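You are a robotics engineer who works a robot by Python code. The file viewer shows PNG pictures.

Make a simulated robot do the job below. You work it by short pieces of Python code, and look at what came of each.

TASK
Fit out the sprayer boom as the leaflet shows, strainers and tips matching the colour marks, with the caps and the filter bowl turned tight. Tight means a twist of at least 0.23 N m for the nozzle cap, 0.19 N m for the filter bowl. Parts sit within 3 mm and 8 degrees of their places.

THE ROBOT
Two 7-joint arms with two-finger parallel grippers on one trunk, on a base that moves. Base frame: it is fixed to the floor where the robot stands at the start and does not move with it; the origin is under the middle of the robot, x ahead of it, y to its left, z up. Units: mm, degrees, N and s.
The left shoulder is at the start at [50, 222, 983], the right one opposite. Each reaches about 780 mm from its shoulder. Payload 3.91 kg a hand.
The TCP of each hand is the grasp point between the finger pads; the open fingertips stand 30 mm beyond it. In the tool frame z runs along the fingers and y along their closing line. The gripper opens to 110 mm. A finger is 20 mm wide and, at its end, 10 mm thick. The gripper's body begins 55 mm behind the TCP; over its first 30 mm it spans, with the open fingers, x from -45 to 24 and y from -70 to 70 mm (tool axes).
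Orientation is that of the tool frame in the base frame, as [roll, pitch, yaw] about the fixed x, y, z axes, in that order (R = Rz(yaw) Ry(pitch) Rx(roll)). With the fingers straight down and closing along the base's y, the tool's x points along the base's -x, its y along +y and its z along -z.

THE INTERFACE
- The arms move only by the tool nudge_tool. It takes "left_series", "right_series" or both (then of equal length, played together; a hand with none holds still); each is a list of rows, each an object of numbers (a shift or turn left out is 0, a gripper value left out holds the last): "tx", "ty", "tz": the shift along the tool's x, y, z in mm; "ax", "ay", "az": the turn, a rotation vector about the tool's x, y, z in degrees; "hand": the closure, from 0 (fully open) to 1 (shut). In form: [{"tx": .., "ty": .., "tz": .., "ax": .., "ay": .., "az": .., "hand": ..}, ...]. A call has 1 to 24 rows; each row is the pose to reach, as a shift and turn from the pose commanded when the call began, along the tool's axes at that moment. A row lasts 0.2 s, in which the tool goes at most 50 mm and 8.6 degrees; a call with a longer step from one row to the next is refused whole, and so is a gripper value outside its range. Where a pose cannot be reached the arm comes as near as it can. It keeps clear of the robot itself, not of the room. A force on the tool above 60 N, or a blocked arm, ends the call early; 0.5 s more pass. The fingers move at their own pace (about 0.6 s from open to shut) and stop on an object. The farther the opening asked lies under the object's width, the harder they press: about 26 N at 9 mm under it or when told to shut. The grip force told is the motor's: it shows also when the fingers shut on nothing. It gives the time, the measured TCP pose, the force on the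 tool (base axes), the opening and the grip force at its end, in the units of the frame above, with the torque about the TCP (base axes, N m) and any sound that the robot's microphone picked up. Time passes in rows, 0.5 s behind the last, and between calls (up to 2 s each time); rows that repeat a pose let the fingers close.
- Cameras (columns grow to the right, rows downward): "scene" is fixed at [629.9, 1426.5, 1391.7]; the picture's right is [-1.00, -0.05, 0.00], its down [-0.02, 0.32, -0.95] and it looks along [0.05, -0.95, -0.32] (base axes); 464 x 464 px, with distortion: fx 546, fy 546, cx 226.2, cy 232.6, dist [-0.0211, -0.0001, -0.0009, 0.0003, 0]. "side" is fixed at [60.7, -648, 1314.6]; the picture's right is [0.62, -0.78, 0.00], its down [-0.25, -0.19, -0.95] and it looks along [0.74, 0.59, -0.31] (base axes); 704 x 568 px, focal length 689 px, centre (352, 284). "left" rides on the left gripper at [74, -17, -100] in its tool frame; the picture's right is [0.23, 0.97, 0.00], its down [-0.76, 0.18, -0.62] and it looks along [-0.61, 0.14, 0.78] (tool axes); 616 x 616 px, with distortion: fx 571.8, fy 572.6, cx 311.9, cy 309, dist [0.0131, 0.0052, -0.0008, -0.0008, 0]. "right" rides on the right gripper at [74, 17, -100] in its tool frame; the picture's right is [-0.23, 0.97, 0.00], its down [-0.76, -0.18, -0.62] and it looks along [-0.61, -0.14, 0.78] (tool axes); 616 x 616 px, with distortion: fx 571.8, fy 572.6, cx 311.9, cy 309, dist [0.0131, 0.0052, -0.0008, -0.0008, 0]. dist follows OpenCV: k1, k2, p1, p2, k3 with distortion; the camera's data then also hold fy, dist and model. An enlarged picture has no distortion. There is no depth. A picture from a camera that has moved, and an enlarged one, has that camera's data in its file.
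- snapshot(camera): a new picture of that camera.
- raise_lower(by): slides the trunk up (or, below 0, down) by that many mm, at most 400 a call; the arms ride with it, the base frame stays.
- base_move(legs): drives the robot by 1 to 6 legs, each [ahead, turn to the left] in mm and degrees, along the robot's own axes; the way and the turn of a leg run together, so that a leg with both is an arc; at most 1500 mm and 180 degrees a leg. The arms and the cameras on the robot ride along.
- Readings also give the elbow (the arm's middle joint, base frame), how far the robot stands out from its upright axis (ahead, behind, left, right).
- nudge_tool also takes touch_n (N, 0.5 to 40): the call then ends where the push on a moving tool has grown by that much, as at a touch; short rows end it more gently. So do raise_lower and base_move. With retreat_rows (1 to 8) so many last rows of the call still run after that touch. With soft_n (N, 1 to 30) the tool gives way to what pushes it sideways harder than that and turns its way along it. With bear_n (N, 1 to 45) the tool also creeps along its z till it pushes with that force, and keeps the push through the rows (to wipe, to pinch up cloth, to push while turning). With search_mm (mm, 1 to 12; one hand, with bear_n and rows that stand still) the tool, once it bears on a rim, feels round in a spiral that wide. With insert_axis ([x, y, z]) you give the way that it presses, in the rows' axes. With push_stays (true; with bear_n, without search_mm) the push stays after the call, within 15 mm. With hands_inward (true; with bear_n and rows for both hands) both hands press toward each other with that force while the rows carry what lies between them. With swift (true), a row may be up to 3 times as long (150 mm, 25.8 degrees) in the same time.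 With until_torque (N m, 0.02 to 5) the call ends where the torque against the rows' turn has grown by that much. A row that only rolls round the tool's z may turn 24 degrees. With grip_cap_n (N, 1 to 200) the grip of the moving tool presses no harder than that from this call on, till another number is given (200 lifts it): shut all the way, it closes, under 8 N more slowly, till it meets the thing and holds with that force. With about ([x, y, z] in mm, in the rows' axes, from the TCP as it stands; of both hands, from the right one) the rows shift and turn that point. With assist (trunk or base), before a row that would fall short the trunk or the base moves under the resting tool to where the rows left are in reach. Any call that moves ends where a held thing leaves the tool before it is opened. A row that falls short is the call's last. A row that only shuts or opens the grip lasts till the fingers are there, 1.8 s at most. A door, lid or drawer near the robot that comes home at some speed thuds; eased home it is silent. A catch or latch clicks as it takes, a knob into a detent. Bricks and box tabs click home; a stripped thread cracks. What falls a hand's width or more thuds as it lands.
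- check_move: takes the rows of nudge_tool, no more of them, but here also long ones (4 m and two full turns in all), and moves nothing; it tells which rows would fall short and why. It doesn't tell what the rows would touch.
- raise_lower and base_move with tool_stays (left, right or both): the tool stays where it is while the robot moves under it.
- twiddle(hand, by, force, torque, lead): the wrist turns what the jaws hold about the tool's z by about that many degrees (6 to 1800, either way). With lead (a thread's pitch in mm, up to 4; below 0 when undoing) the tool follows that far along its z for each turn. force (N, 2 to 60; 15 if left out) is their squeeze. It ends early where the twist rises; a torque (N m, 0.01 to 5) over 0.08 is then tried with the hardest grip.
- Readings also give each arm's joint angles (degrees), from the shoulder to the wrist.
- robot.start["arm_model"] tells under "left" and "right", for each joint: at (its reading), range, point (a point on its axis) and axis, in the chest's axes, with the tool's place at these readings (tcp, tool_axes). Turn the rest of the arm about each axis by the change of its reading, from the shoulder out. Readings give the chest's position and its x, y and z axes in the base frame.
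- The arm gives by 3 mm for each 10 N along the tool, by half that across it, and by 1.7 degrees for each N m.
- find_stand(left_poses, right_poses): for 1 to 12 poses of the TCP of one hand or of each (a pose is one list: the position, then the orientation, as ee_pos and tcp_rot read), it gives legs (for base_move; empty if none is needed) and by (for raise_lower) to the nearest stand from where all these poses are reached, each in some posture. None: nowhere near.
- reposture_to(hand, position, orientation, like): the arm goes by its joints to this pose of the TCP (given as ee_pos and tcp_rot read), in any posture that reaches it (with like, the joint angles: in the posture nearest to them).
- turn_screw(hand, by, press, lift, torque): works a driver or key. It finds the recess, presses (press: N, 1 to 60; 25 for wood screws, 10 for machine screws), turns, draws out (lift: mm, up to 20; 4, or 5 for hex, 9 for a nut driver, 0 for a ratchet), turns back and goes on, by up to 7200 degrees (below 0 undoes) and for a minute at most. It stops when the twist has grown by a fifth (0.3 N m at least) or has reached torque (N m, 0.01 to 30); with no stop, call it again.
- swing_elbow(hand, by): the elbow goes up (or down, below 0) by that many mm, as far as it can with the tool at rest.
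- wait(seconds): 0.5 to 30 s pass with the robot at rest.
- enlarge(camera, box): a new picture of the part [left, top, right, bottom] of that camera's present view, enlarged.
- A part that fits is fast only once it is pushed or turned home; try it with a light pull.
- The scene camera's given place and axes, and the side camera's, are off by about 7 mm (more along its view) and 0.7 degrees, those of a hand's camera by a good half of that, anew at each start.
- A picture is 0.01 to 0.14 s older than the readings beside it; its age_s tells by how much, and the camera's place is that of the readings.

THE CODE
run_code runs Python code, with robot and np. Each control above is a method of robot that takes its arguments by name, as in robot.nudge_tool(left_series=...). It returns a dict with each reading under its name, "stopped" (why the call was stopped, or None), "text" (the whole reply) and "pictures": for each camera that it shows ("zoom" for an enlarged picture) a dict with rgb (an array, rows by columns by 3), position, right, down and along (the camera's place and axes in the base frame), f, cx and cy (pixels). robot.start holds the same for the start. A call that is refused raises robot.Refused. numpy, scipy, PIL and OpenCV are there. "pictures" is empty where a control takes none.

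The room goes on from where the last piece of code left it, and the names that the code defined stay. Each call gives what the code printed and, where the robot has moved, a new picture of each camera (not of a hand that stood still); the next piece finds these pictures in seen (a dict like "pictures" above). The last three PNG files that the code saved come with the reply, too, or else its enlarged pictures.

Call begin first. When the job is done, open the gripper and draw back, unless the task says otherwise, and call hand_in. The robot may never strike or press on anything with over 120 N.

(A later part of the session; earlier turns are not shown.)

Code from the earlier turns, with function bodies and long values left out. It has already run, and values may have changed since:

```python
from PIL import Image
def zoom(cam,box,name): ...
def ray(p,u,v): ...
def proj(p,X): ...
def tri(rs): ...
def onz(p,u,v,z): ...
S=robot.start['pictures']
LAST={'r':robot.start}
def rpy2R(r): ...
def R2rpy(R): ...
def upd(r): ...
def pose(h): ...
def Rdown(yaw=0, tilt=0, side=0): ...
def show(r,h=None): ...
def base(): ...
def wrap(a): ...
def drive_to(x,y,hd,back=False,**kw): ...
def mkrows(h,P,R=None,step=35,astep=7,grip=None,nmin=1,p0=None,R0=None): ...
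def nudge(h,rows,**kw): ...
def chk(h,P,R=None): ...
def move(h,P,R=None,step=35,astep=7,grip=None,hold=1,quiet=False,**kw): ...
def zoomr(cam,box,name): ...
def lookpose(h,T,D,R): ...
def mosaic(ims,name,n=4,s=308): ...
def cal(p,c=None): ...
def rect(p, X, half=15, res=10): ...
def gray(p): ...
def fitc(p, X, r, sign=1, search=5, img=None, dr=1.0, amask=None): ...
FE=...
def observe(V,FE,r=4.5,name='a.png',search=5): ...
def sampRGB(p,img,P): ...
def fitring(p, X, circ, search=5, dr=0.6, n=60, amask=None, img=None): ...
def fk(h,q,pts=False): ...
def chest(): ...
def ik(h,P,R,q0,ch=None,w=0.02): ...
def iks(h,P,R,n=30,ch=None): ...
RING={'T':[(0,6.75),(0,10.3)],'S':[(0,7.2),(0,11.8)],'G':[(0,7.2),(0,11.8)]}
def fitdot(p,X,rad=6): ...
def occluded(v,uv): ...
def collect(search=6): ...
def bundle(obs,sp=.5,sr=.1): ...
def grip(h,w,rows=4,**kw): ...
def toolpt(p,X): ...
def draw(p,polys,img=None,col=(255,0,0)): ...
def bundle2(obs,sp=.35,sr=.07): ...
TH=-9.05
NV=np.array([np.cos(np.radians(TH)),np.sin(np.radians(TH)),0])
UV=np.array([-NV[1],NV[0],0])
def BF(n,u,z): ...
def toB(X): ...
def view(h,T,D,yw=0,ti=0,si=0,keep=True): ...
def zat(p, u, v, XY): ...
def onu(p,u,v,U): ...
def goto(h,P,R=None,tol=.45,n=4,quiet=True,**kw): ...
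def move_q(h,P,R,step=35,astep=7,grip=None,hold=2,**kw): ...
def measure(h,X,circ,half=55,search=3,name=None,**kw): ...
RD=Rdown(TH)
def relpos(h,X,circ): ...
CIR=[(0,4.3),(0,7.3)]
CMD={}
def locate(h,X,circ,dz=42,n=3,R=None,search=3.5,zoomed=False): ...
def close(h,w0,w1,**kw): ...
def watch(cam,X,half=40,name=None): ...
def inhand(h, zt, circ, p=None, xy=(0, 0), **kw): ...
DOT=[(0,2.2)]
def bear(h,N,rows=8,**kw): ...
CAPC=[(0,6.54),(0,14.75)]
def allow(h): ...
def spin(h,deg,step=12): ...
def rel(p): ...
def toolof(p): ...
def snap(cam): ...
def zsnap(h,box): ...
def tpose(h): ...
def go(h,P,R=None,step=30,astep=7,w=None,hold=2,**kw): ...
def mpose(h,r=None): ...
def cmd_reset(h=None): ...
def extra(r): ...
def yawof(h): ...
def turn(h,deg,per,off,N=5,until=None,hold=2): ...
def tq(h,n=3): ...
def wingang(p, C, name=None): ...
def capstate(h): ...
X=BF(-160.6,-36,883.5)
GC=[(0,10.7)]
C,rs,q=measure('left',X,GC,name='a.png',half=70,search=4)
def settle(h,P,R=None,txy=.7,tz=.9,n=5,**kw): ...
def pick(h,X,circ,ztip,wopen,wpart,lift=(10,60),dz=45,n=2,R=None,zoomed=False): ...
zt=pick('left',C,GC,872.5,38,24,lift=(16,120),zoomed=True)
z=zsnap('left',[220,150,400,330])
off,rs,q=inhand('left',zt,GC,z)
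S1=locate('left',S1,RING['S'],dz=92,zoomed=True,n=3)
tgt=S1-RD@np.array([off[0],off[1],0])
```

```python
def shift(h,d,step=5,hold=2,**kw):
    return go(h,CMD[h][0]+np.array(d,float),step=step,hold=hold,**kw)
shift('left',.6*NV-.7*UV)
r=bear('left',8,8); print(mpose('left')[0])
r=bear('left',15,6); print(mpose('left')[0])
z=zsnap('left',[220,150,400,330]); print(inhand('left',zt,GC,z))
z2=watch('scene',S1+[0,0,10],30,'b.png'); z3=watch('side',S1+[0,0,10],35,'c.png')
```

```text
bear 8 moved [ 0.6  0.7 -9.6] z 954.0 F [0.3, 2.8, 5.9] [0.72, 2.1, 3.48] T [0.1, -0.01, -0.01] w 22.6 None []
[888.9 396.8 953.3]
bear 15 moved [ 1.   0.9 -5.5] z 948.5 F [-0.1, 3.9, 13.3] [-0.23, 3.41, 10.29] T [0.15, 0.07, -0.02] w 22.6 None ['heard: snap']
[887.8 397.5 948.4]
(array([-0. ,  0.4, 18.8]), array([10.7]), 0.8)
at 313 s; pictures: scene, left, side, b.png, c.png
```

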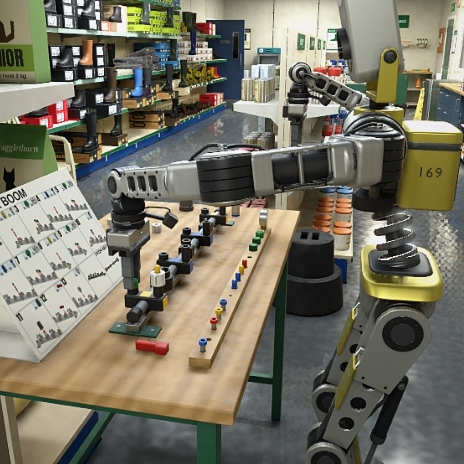

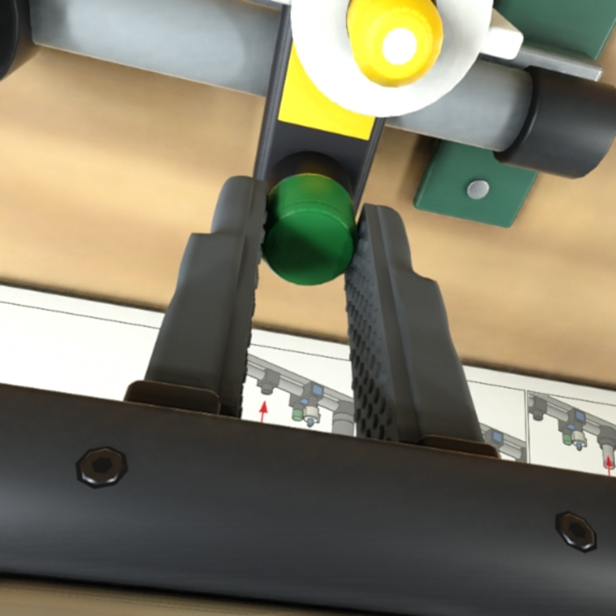

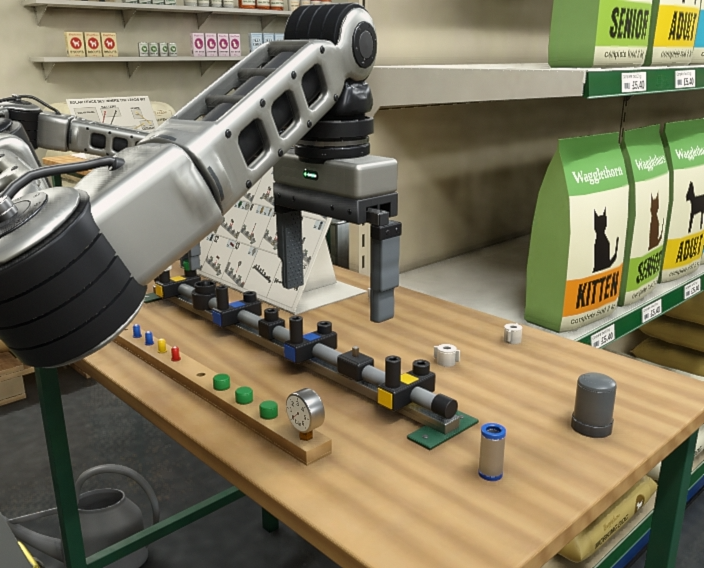

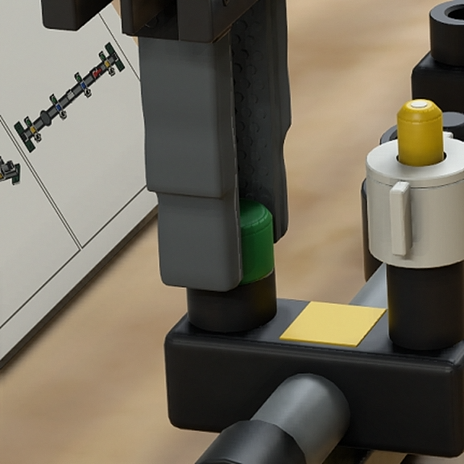

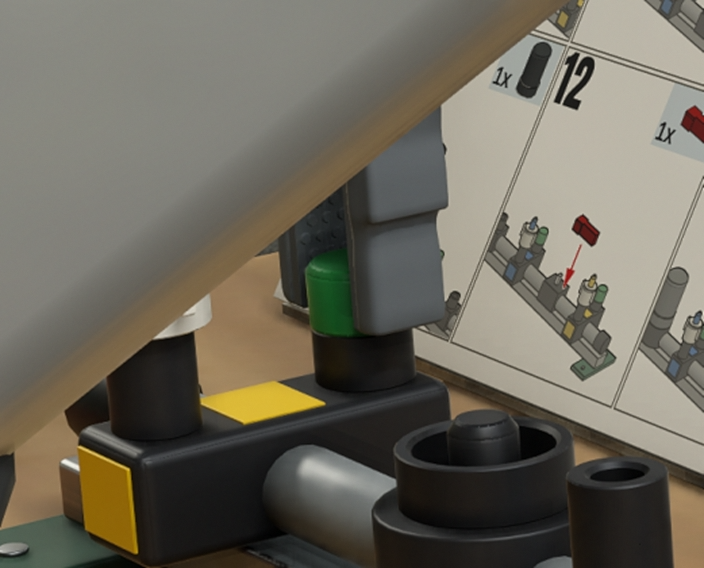

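```python
def pulltest(h,d=2.0):
    r0=upd(robot.wait(seconds=.5)); f0=r0[h+'_wrist_force'][2]
    r=nudge(h,[{'tz':-d/2},{'tz':-d},{'tz':-d},{'tz':-d},{'tz':-d}]); print('pull: Fz before',f0,'after',r[h+'_wrist_force'][2],r.get(h+'_mean force'),extra(r))
    r=nudge(h,[{'tz':d},{'tz':d}]); cmd_reset(h)
pulltest('left')
def release(h,w0,w1,up=70):
    r=nudge(h,[{'hand':1-w/110} for w in list(np.linspace(w0,w1,4))+[w1]]); cmd_reset(h)
    P=CMD[h][0].copy(); go(h,P+[0,0,up],step=12)
release('left',20,38,up=75)
z2=watch('scene',S1+[0,0,10],30,'b.png')
X=FE['S2']; go('left',X+[0,0,110],RD,w=26); go('left',X+[0,0,55],RD)
for d in [(0,0,0),(1,0,0),(1,0,0),(-2,0,0),(0,.5,0),(0,.5,0),(0,-1,0),(0,0,-10),(0,0,10),(5,0,0),(-5,0,0)]:
    r=nudge('left',[dict(tx=d[0],ty=d[1],tz=d[2])]*3); p=snap('left')
    zz=55+(10 if d[2]==-10 else 0)
    print(d,inhand('left',zz,RING['S'],p)[0].round(2).tolist(),toB(p['tool'][0]),toB(pose('left')[0]))
cmd_reset('left')
```

```text
pull: Fz before 13.2 after 10.9 [1.5, 3.95, 10.45] []
(0, 0, 0) [0.07, 0.13, 55.0] [ 27.4 100.9 970.5] [ 28.  101.7 971.4]
(1, 0, 0) [-0.86, 0.33, 55.0] [ 26.8 100.8 970.5] [ 26.1 100.4 971. ]
(1, 0, 0) [-1.87, 0.59, 55.0] [ 25.4  99.8 970.2] [ 26.  100.  970.6]
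(-2, 0, 0) [-0.76, 0.1, 55.0] [ 27.7 101.2 967.4] [ 27.2 101.3 970. ]
(0, 0.5, 0) [-1.36, 0.36, 55.0] [ 26.8 101.2 968.7] [ 27.6 102.1 969. ]
(0, 0.5, 0) [-0.97, -0.57, 55.0] [ 27.  101.7 969.6] [ 26.7 102.1 970.5]
(0, -1, 0) [-0.68, 0.18, 55.0] [ 27.6 101.7 968.7] [ 27.5 100.6 969.1]
(0, 0, -10) [-1.48, 0.41, 65.0] [ 27.9 101.1 977.1] [ 26.5 100.5 978.9]
(0, 0, 10) [-0.91, 0.24, 55.0] [ 26.9 101.8 968.4] [ 26.9 100.8 969.6]
(5, 0, 0) [0.4, -2.49, 55.0] [ 22.2 103.3 969.1] [ 22.2 102.7 970.2]
(-5, 0, 0) [-0.68, -0.29, 55.0] [ 27.9 101.8 969.4] [ 27.2 101.2 968.3]
at 330 s; pictures: scene, left, side, b.png
```

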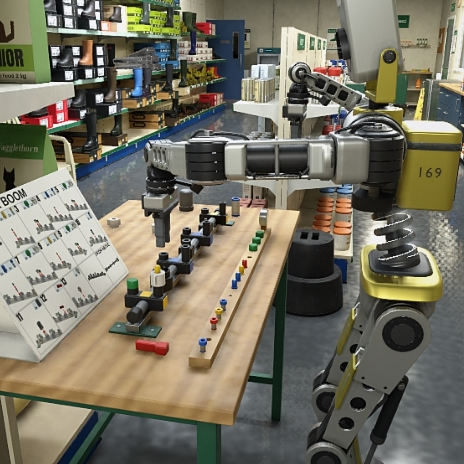

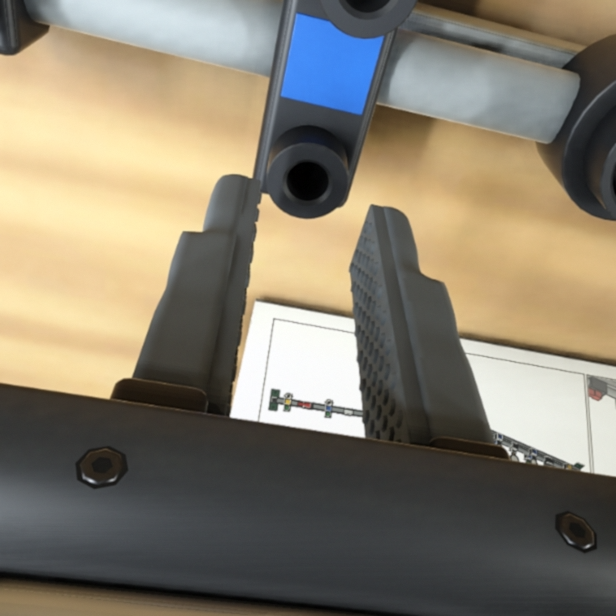

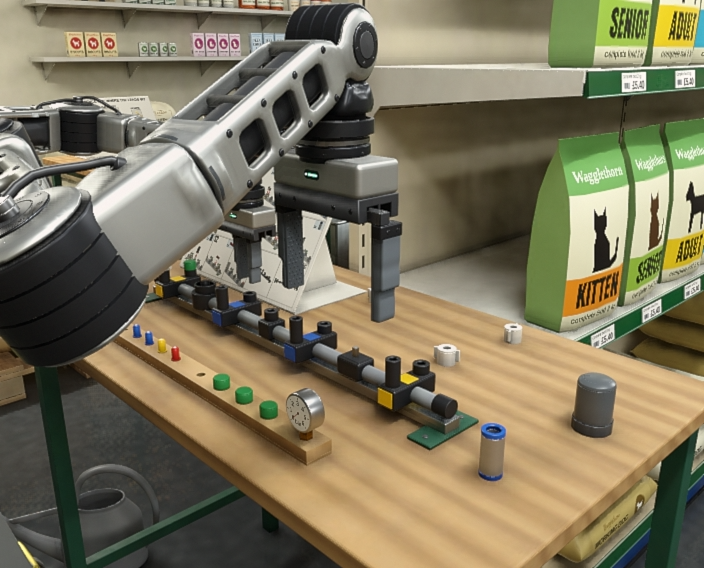

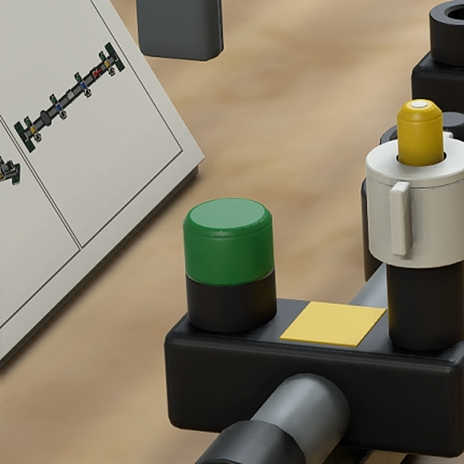

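```python
def ringtool(h,ztool,circ,xy=(0,0),half=70,search=4,name=None,**kw):
    p0=snap(h); uv=proj(cal(p0),toolpt(p0,[xy[0],xy[1],ztool]))[0]
    p=zsnap(h,[uv[0]-half,uv[1]-half,uv[0]+half,uv[1]+half])
    m,rs,q=inhand(h,ztool,circ,p,xy=xy,search=search,**kw)
    if name:
        th=np.linspace(0,2*np.pi,60)
        Image.fromarray(draw(p,[toolpt(p,m+[0,0,-dz]+r_*np.stack([np.cos(th),np.sin(th),0*th],1)) for (dz,_),r_ in zip(circ,rs)],col=(255,0,255))).save(name)
    return m,rs,q
def servo(h,X,circ,dz,R=None,off=(0,0),name='a.png',half=70,**kw):
    R=RD if R is None else R; o=np.array([off[0],off[1],0.])
    P=np.array(X,float)+[0,0,dz]-R@o
    r=go(h,P+[0,0,6],R); r=go(h,P,R)
    if r['stopped']: raise RuntimeError('stopped')
    for i in range(4):
        m,rs,q=ringtool(h,CMD[h][0][2]-X[2],circ,xy=off[:2],name=name,half=half,**kw); e=np.r_[m[:2]-o[:2],0]
        print('  servo',e[:2].round(2).tolist(),np.round(rs,2).tolist(),round(q,2))
        if q<.3: raise RuntimeError('poor fit')
        if np.linalg.norm(e)<.45: break
        shift(h,R@e)
    print('  at',toB(CMD[h][0]+R@o))
def down(h,z,step=5,**kw): return shift(h,[0,0,z-CMD[h][0][2]],step=step,**kw)
def pick(h,X,circ,ztip,wopen,wpart,lift=(10,60),dz=45,R=None,half=70):
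    R=RD if R is None else R
    servo(h,X,circ,dz,R,half=half)
    r=down(h,ztip+30+2,touch_n=5)
    if r['stopped']: raise RuntimeError('touched on the way down')
    r=down(h,ztip+30,touch_n=5)
    zt=CMD[h][0][2]-X[2]
    r=close(h,wopen-3,max(0,wpart-12))
    if abs(r[h+'_gripper_width']-(wpart-1.2))>2: raise RuntimeError('odd width')
    r=shift(h,[0,0,lift[0]],step=3); print('pull F',r[h+'_wrist_force'],r[h+'_gripper_width'])
    r=shift(h,[0,0,lift[1]-lift[0]],step=12); print('lift F',r[h+'_wrist_force'],r[h+'_gripper_width'],'zt %.1f'%zt)
    off,rs,q=ringtool(h,zt,circ,name='b.png',half=max(half,80)); print('in hand',off,rs,round(q,2))
    return off
SAFE=1060
def over(h,X,R=None,w=None,z=SAFE):
    R=RD if R is None else R
    P=CMD[h][0]
    if P[2]<z-8: go(h,[P[0],P[1],z],step=20)
    r=go(h,[X[0],X[1],z],R,w=w)
    if r['stopped']: raise RuntimeError('stopped')
X=BF(-161,440,891); over('left',X,w=26)
off=pick('left',X,CIR,884,26,15,lift=(32,90),dz=44)
z2=watch('scene',pose('left')[0]-[0,0,40],39,'c.png')
```

```text
servo [0.06, -0.35] [4.3, 7.3] 0.58
  at [-160.7  440.4  934.8]
closed w 14.2 g 24.8 F [0.0, -0.4, 0.8] T [0.0, 0.0, 0.0] None
pull F [-0.4, 0.3, -0.8] 14.2
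lift F [0.2, -0.2, -0.6] 14.2 zt 22.6
in hand [ 0.4  0.3 22.6] [4.3 7.2] 0.57
at 344 s; pictures: scene, left, side, a.png, b.png, c.png
```

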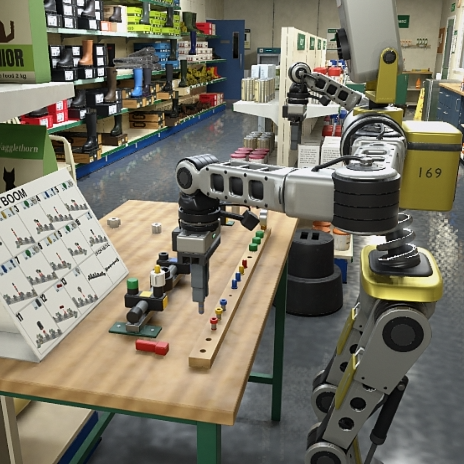

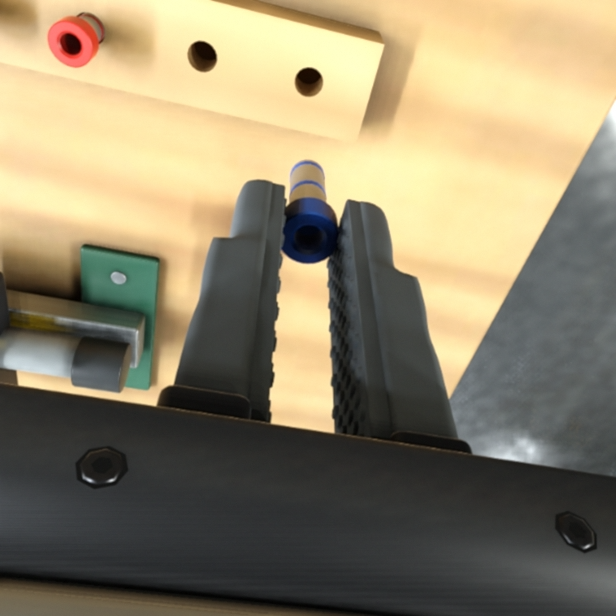

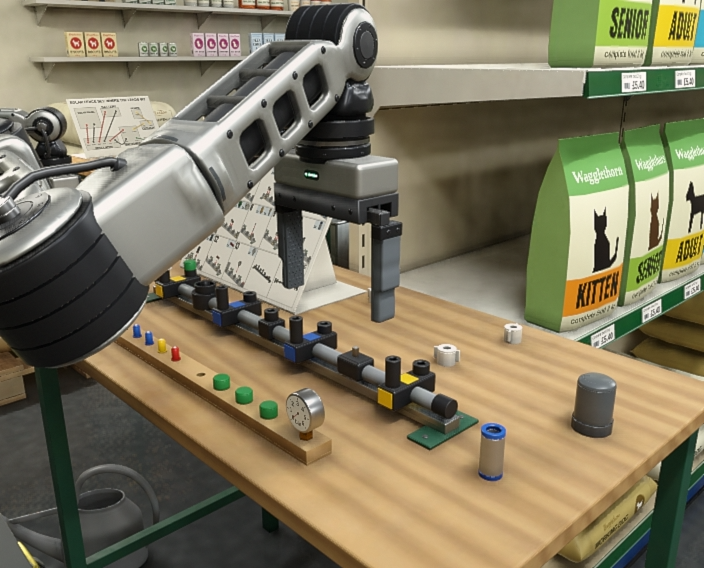

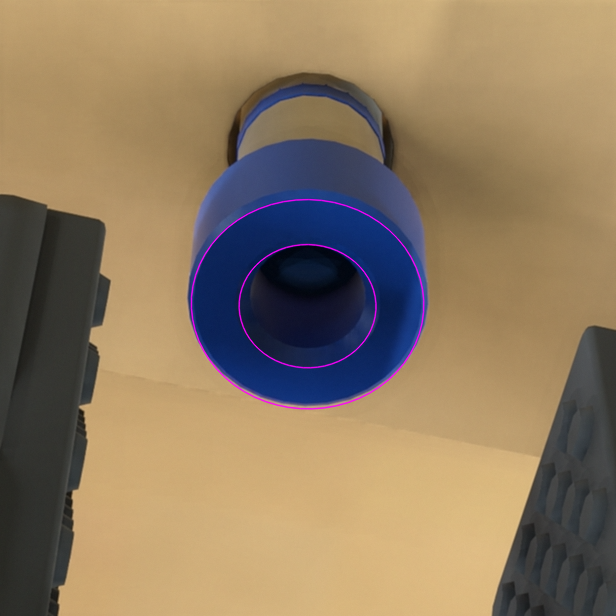

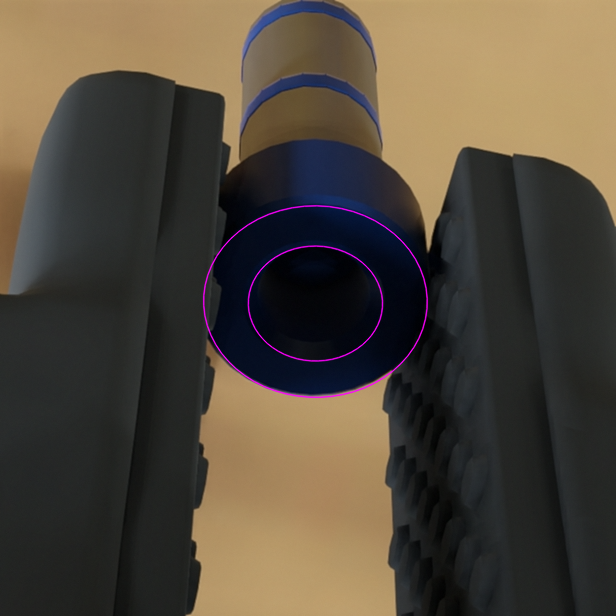

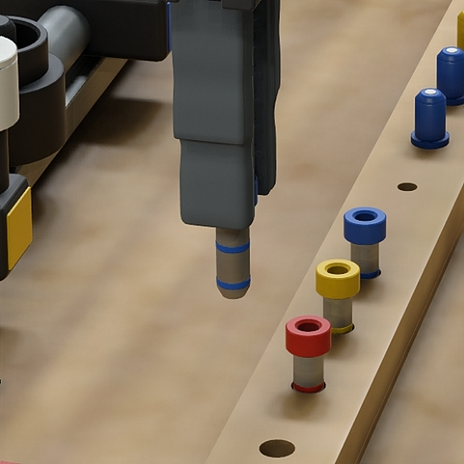

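```python
def put_strainer(h,T,off,R=None):
    over(h,T,R); servo(h,T,RING['T'],off[2]+37+28,R,off=off)
    r=down(h,T[2]+off[2]+40,step=8)
    r=down(h,T[2]+off[2]+5.5,step=3,touch_n=7); print('in to',CMD[h][0][2],r[h+'_wrist_force'],extra(r))
    if CMD[h][0][2]>T[2]+off[2]+11: raise RuntimeError('stuck high')
    release(h,12,28,up=45)
    z2=watch('scene',T+[0,0,10],30,'b.png'); z3=watch('side',T+[0,0,10],35,'c.png')
put_strainer('left',FE['T2'],off)
```

```text
servo [1.22, 0.98] [6.75, 10.33] 0.64
  servo [0.35, -0.42] [6.76, 10.32] 0.61
  servo [1.01, -0.41] [6.75, 10.32] 0.66
  servo [-0.12, -0.26] [6.75, 10.31] 0.6
  at [ -29.4  100.9 1027.7]
in to 968.3257401068568 [0.6, -0.3, 1.8] []
at 359 s; pictures: scene, left, side, a.png, b.png, c.png
```

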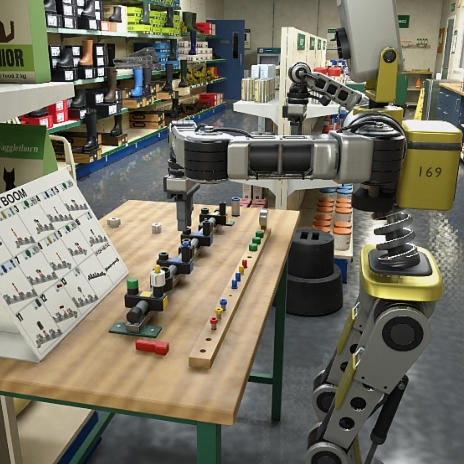

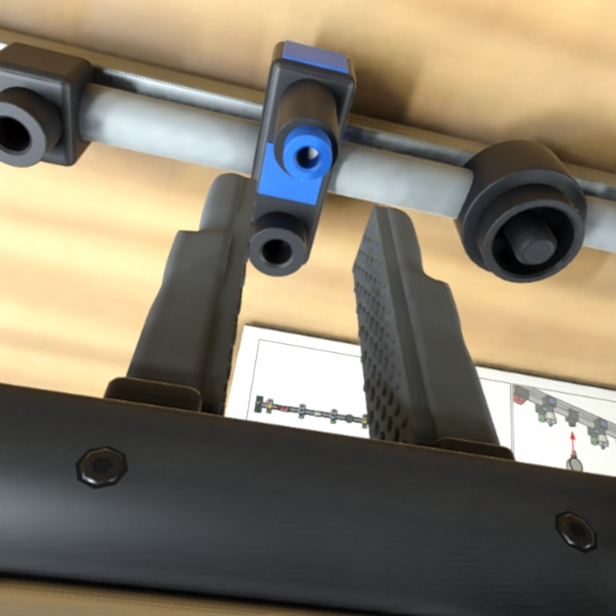

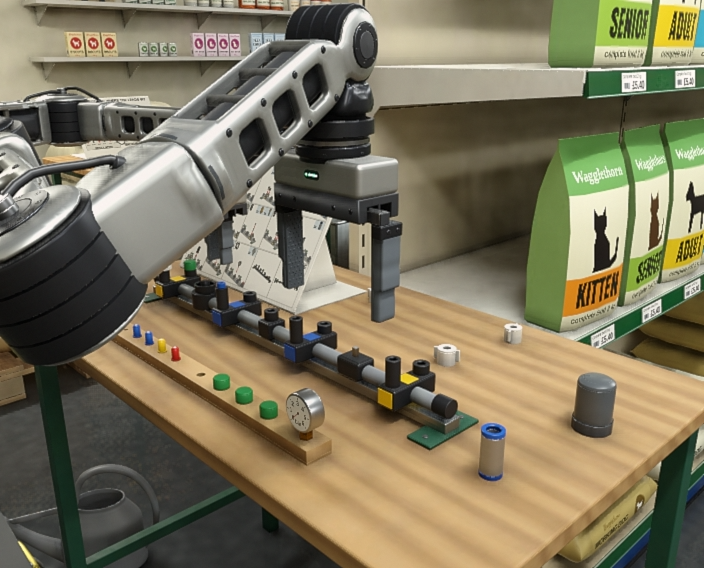

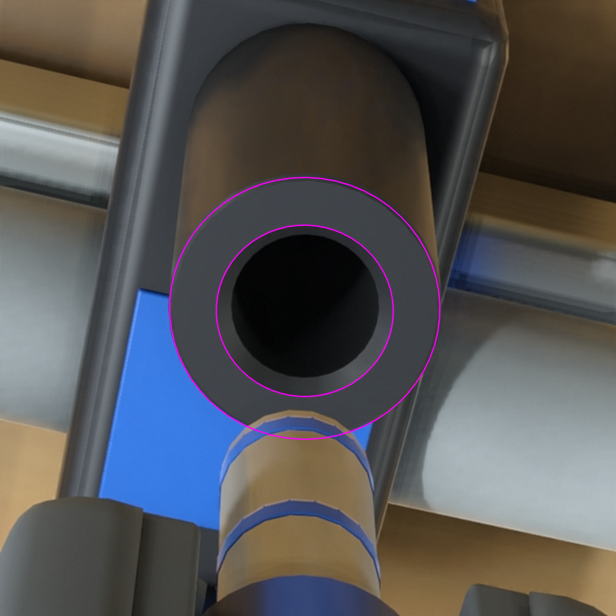

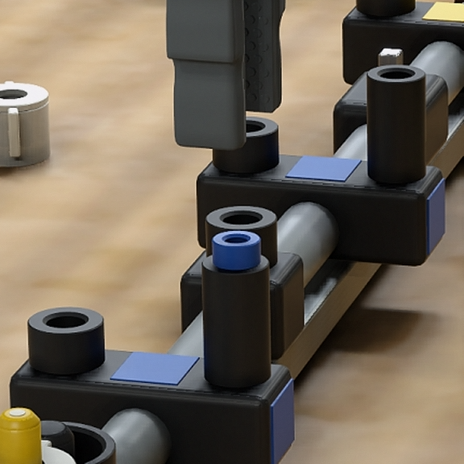

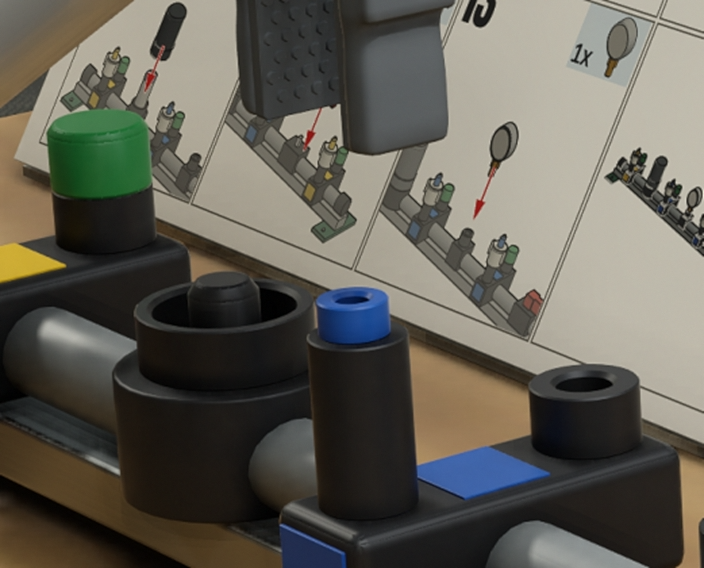

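```python
X=BF(-160.8,158,890); over('left',X,w=24)
off=pick('left',X,DOT,874.5,24,12,lift=(10,100))
def hover_tip(h,T,off,R=None):
    over(h,T,R); servo(h,T+[0,0,8],CIR,off[2]+60,R,off=off)
    r=down(h,T[2]+8+off[2]+31,step=8)
    z2=watch('scene',T+[0,0,15],30,'b.png'); z3=watch('side',T+[0,0,15],35,'c.png')
hover_tip('left',FE['T2'],off)
```

```text
servo [-1.08, 0.34] [2.19] 1.0
  servo [-1.07, 0.39] [2.19] 1.0
  servo [1.01, 0.0] [2.19] 1.0
  servo [0.05, 0.11] [2.19] 1.0
  at [-159.9  158.6  935.1]
closed w 10.5 g 25.5 F [0.8, -0.5, -0.8] T [-0.02, -0.01, 0.0] None
pull F [0.0, -0.9, 0.6] 10.5
lift F [-0.4, 0.0, 0.2] 10.5 zt 14.7
in hand [-1.  -0.1 14.7] [2.1] 1.0
  servo [2.05, 1.73] [4.52, 7.47] 0.63
  servo [-0.93, -0.95] [4.2, 7.45] 0.46
  servo [0.19, -0.24] [4.2, 7.58] 0.47
  at [ -29.2  101.2 1022.6]
at 381 s; pictures: scene, left, side, a.png, b.png, c.png
```

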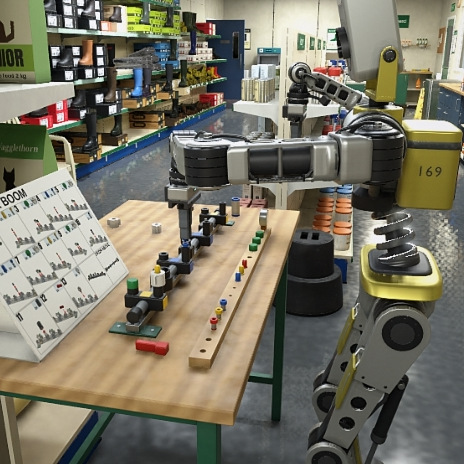

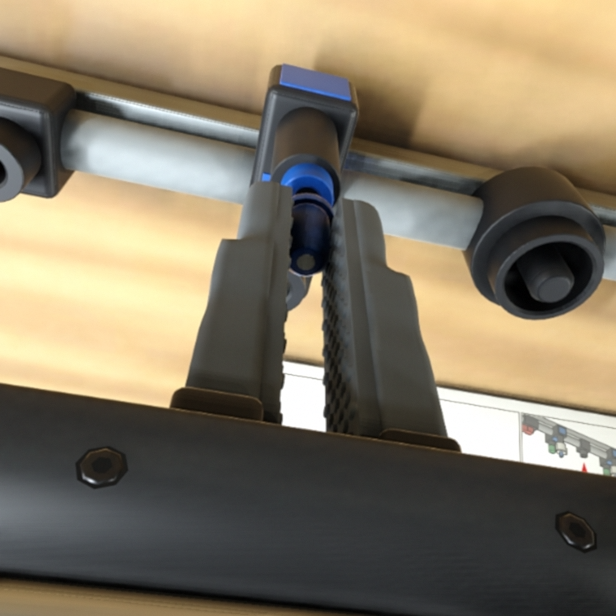

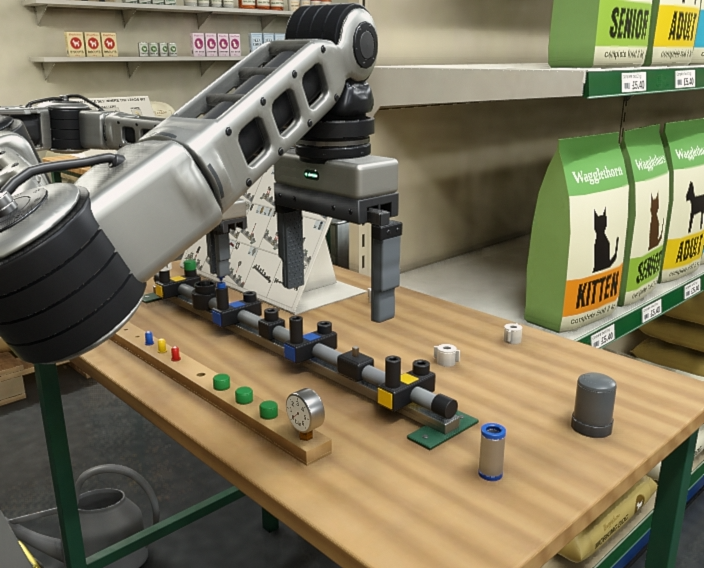

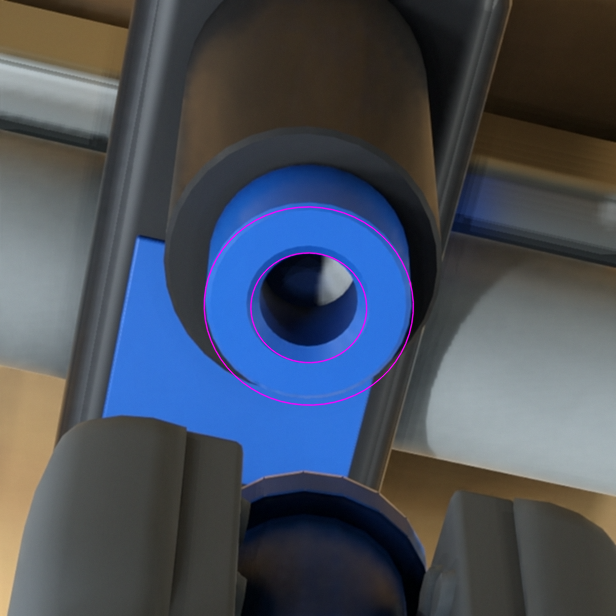

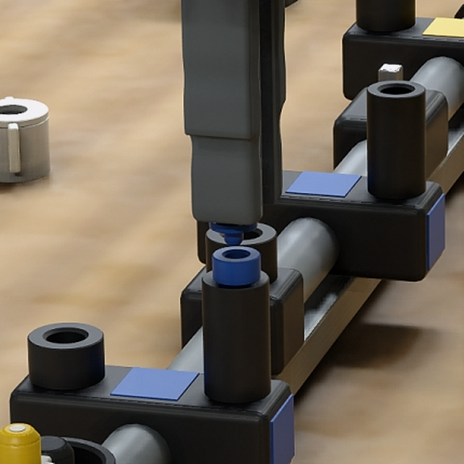

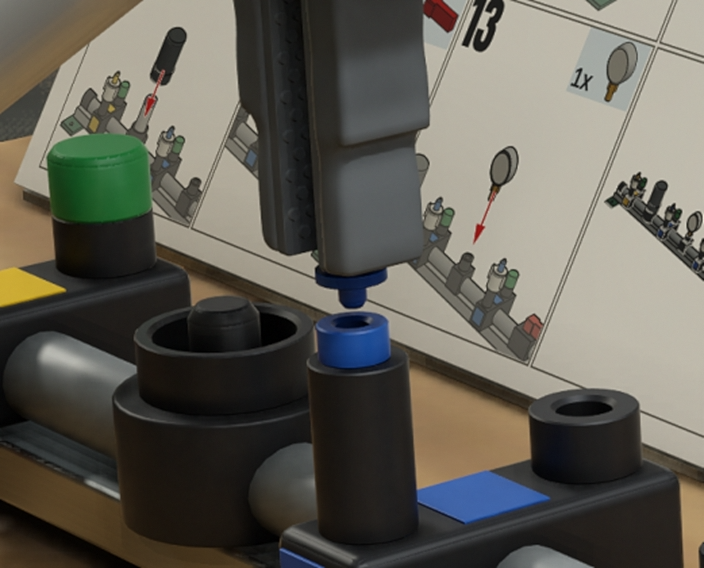

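```python
shift('left',-.8*NV-.4*UV)
def seat_tip(h,T,off):
    r=bear(h,10,9); z=CMD[h][0][2]; print('z',z,'expected',T[2]+8+off[2]+21)
    if z>T[2]+8+off[2]+24: raise RuntimeError('not in')
    release(h,9,26,up=60)
    z2=watch('scene',T+[0,0,15],30,'b.png'); z3=watch('side',T+[0,0,15],35,'c.png')
seat_tip('left',FE['T2'],off)
SD=cal(dict(S['side'],cam='side')); SC=cal(dict(S['scene'],cam='scene'))
CAPS={'c2':onz(SD,446,347,874.7),'c3':onz(SD,513,326,874.7),'c4':onz(SD,377,289,874.7)}
for k,v in CAPS.items(): print(k,toB(v))
```

```text
bear 10 moved [ -0.8   0.2 -10.2] z 983.1 F [-0.4, 2.4, 10.4] [-0.91, 1.11, 6.83] T [0.08, 0.06, 0.02] w 10.5 None []
z 983.8157338958173 expected 983.6882705275752
c2 [ 169.8 -230.   874.7]
c3 [ 322.8 -251.9  874.7]
c4 [293.5  46.2 874.7]
at 387 s; pictures: scene, left, side, b.png, c.png
```

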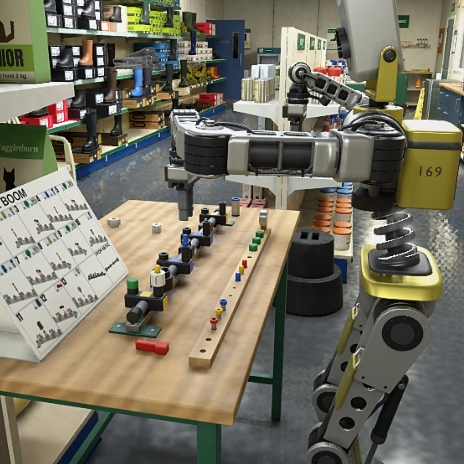

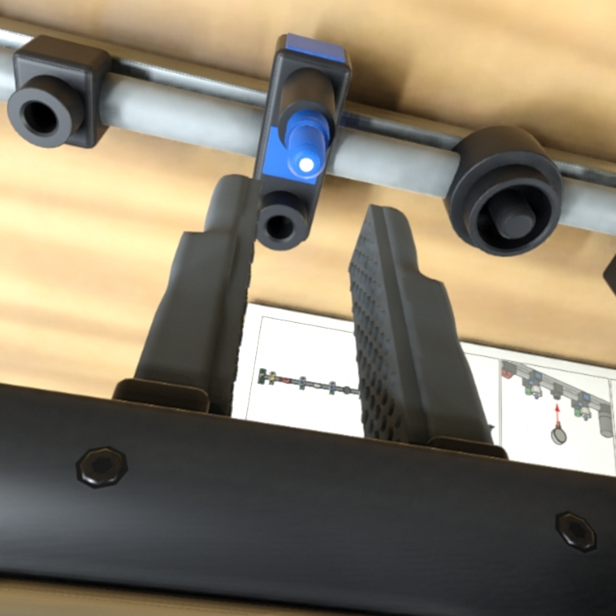

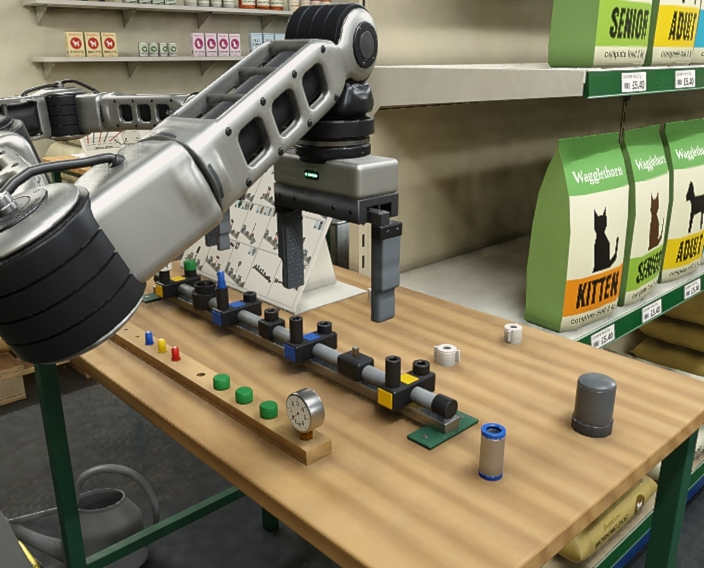

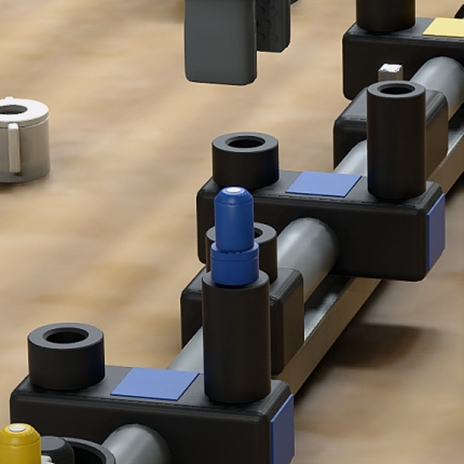

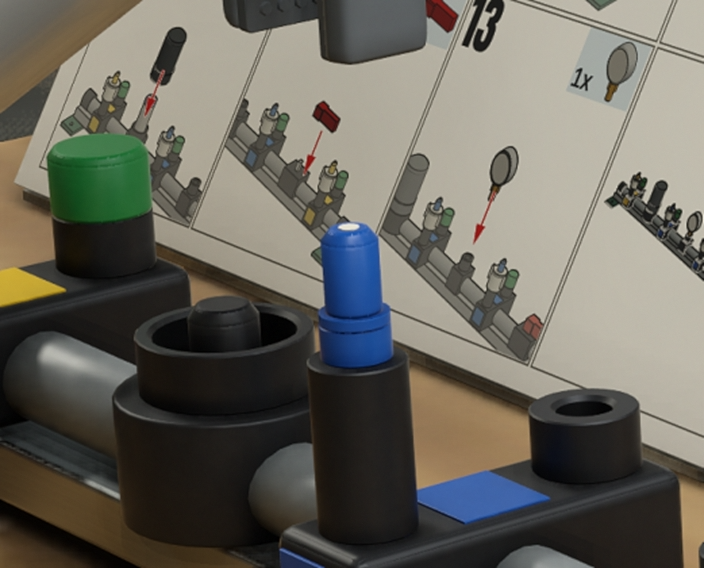

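```python
go('left',BF(-40,120,1130),RD); go('left',BF(-170,280,1130),RD)
def rebase(r):
    upd(r); cmd_reset(); b=base(); print('base',toB([b[0],b[1],0])[:2],'hd',b[2]-TH,r['stopped'],r['stands out'],extra(r))
rebase(robot.base_move(legs=[[0,35]]))
zq=zsnap('scene',[270,200,464,464]); Image.fromarray(zq['rgb']).save('a.png')
```

```text
base [-482.8   54.4] hd 34.95 None [365.0, 293.0, 536.0, 568.0] []
at 393 s; pictures: scene, right, left, side, a.png
```

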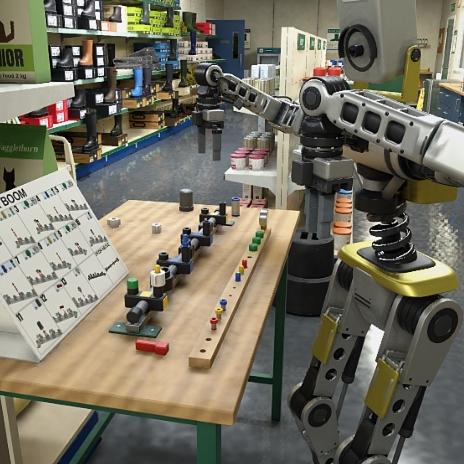

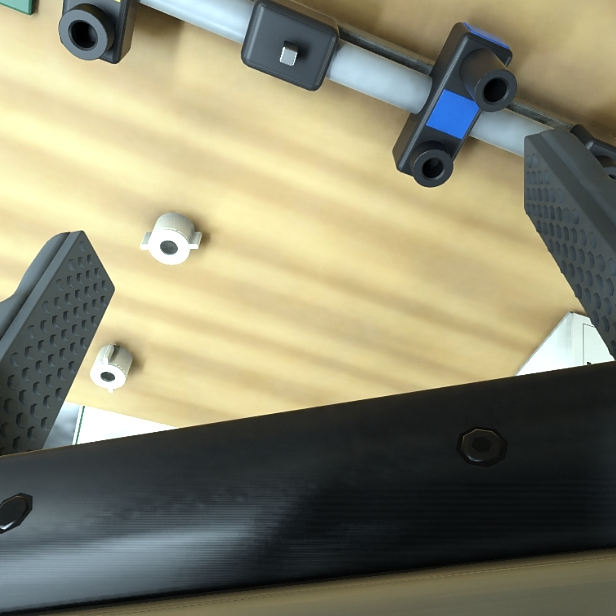

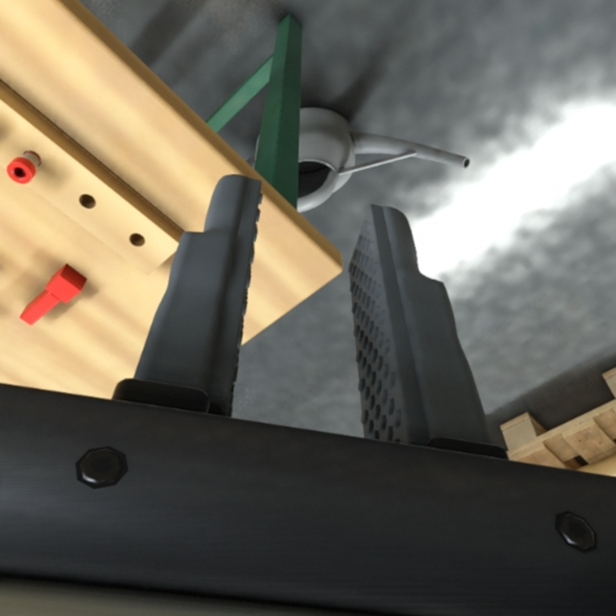

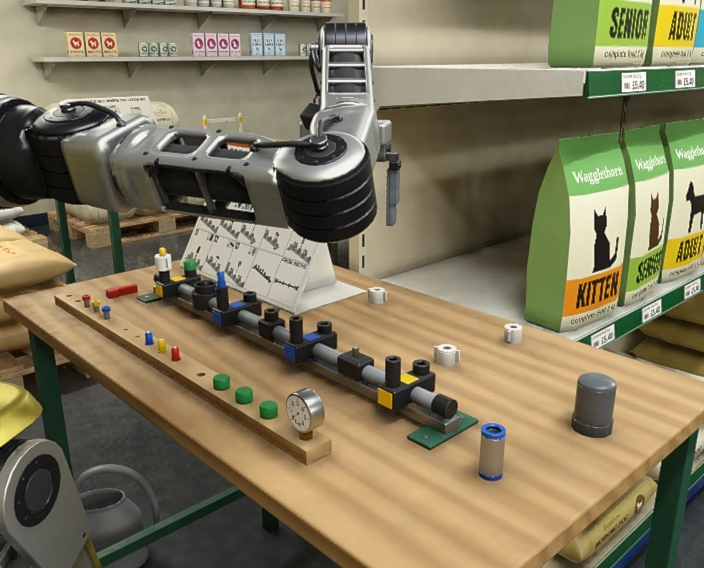

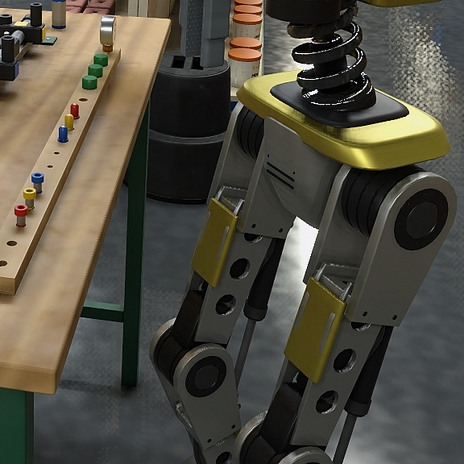

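```python
q=cal(zq)
for px in [(237,95),(230,130),(212,200),(192,265),(150,350)]:
    print(px,onu(q,*px,-80),onu(q,*px,0))
print('edge in scene',toB(onz(SC,262,320,849)),toB(onz(SC,290,232,849)))
print('hip disc',toB(tri([ray(SD,36,493),ray(q,150,350)])[0]))
print('plate',onu(SD,42,408,-60),onu(SD,42,408,-20))
print(chest(),LAST['r']['trunk travel left (down, up)'])
pr=cal(snap('right'))
for k,px in (('c2',(169,247)),('c3',(107,376))):
    X=onz(pr,*px,874.7); C,rs,ql=fitring(pr,X,CAPC,search=3); print(k,toB(C),rs,ql,wingang(snap('right'),C)); CAPS[k]=C
z=watch('side',CAPS['c4'],30,'a.png'); z=watch('scene',CAPS['c4'],30,'b.png')
```

```text
(237, 95) [-387.3  -80.   883.4] [-387.2   -0.   913.3]
(230, 130) [-381.   -80.   825.8] [-381.3   -0.   859.1]
(212, 200) [-361.8  -80.   705.1] [-363.3   -0.   745.5]
(192, 265) [-337.8  -80.   585.7] [-340.6   -0.   633.1]
(150, 350) [-277.8  -80.   414.4] [-284.1   -0.   471.8]
edge in scene [-241.6  260.1  849. ] [-236.4 -335.5  849. ]
hip disc [-320.   219.2  622.9]
plate [-392.   -60.   909.4] [-380.1  -20.   889. ]
(array([ 341.4,  232.6, 1211. ]), array([[ 0.9, -0.4,  0. ],
       [ 0.4,  0.9, -0. ],
       [ 0. ,  0. ,  1. ]])) [-453.0, 30.0]
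c2 [ 167.  -233.4  874.7] [ 6.4 15. ] 0.6666666666666666 -70.44999999999999
c3 [ 318.3 -254.4  874.7] [ 6.2 15. ] 0.575 16.049999999999997
at 393 s; pictures: a.png, b.png
```

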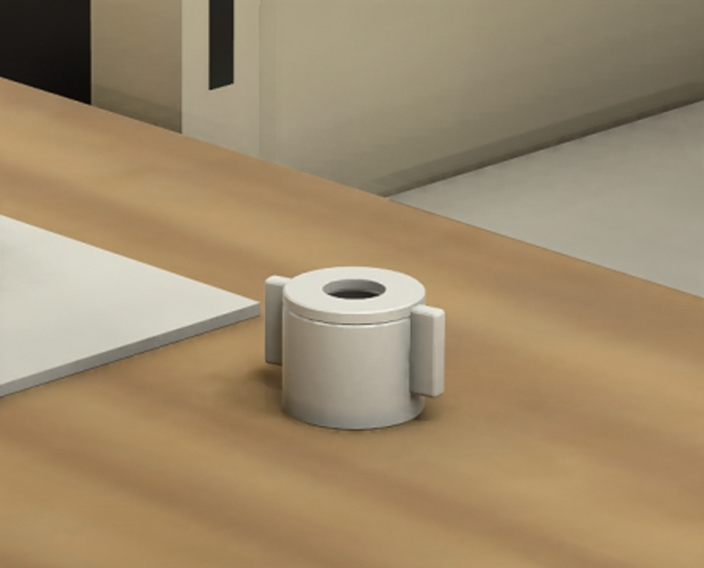

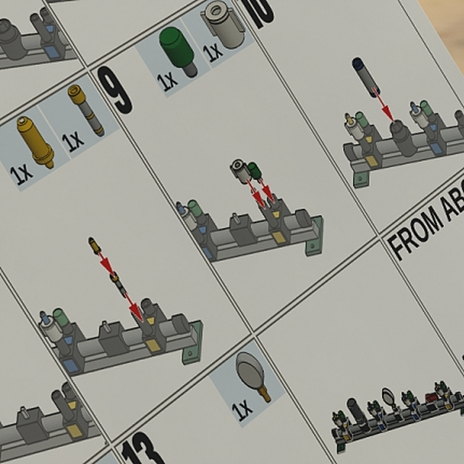

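```python
X,e=tri([ray(SC,74,84),ray(SD,586,68)]); print('upper shelf corner',toB(X),e)
print('its back',toB(onz(SD,366,67,X[2])))
X,e=tri([ray(SC,47,126),ray(SD,560,139)]); print('bag top',toB(X),e)
print('table back edge',toB(onz(SD,420,294,849)),toB(onz(SD,560,335,849)))
print('leaflet base corner',toB(onz(SD,367,290,851)),toB(onz(SD,296,312,851)))
X,e=tri([ray(SC,66,166),ray(SD,351,166)]); print('leaflet top right',toB(X),e)
q=cal(z if False else watch('side',CAPS['c4'],30)); CAPS['c4']=onz(q,353,289,874.7); print(toB(CAPS['c4']))
d=onz(q,436,309,872.2)-onz(q,272,279,872.2); print(np.degrees(np.arctan2(d[1],d[0]))-TH)
```

```text
upper shelf corner [ 430.5 -279.3 1290.4] [4.805174047347948, 4.805174047348587]
its back [ 454.7  244.9 1290.4]
bag top [ 493.1 -208.9 1169.9] [3.1855517206877297, 3.185551720687924]
table back edge [388.9  15.8 849. ] [ 402.4 -297.4  849. ]
leaflet base corner [323.5 104.6 851. ] [134.8 105.5 851. ]
leaflet top right [ 271.4   96.8 1116.6] [2.0622738597347596, 2.0622738597344195]
[291.4  43.8 874.7]
-73.35251485406211
at 393 s; pictures: 842_zoom.png
```

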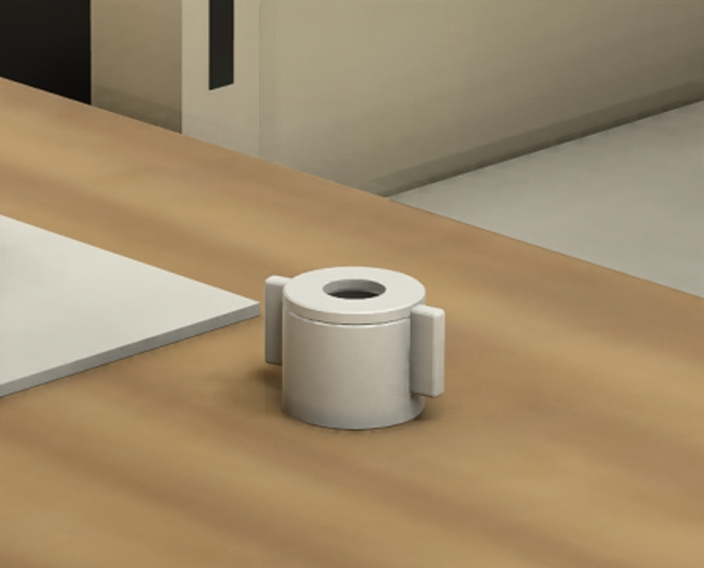

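```python
X=CAPS['c2']; RC=Rdown(TH-70.5)
print(chk('right',X+[0,0,185],RC)['text'])
show(LAST['r'],'right')
over('right',X,RC,w=48)
print(chk('right',X+[0,0,9],RC)['text'])
off=pick('right',X,CAPC,854,48,29.8,lift=(10,150),R=RC,dz=48,half=90); show(LAST['r'],'right')
```

```text
every row is in reach
t=392.7 stop=None
 right pos [770.7, -85.3, 1129.1] rot [179.9, 0.2, -154.9] F [-0.3, 0.4, -0.1] T [0.02, -0.01, -0.02] w 110.1 g 0.0 q [107.1, 105.8, -80.5, 117.4, -81.7, 114.8, -166.2]
every row is in reach
  servo [0.23, -1.5] [6.65, 14.62] 0.93
  servo [-0.46, 0.38] [6.7, 14.7] 0.93
  servo [-0.31, 0.45] [6.69, 14.67] 0.94
  servo [1.2, -0.35] [6.64, 14.59] 0.93
  at [ 166.2 -233.5  923. ]
closed w 28.9 g 25.6 F [-0.8, -0.9, -0.5] T [-0.02, 0.0, -0.03] None
pull F [0.2, 0.1, -0.2] 28.9
lift F [1.2, -0.2, 0.4] 28.9 zt 9.5
in hand [-0.5 -0.   9.5] [ 6.7 14.5] 0.91
t=410.7 stop=None
 right pos [941.7, -150.1, 1034.8] rot [179.8, 0.0, 100.7] F [1.2, -0.2, 0.4] T [0.01, 0.0, 0.0] w 28.9 g 25.3 q [83.9, 84.4, -80.3, 69.9, -91.8, 93.1, -89.3]
at 411 s; pictures: scene, right, side, a.png, b.png
```

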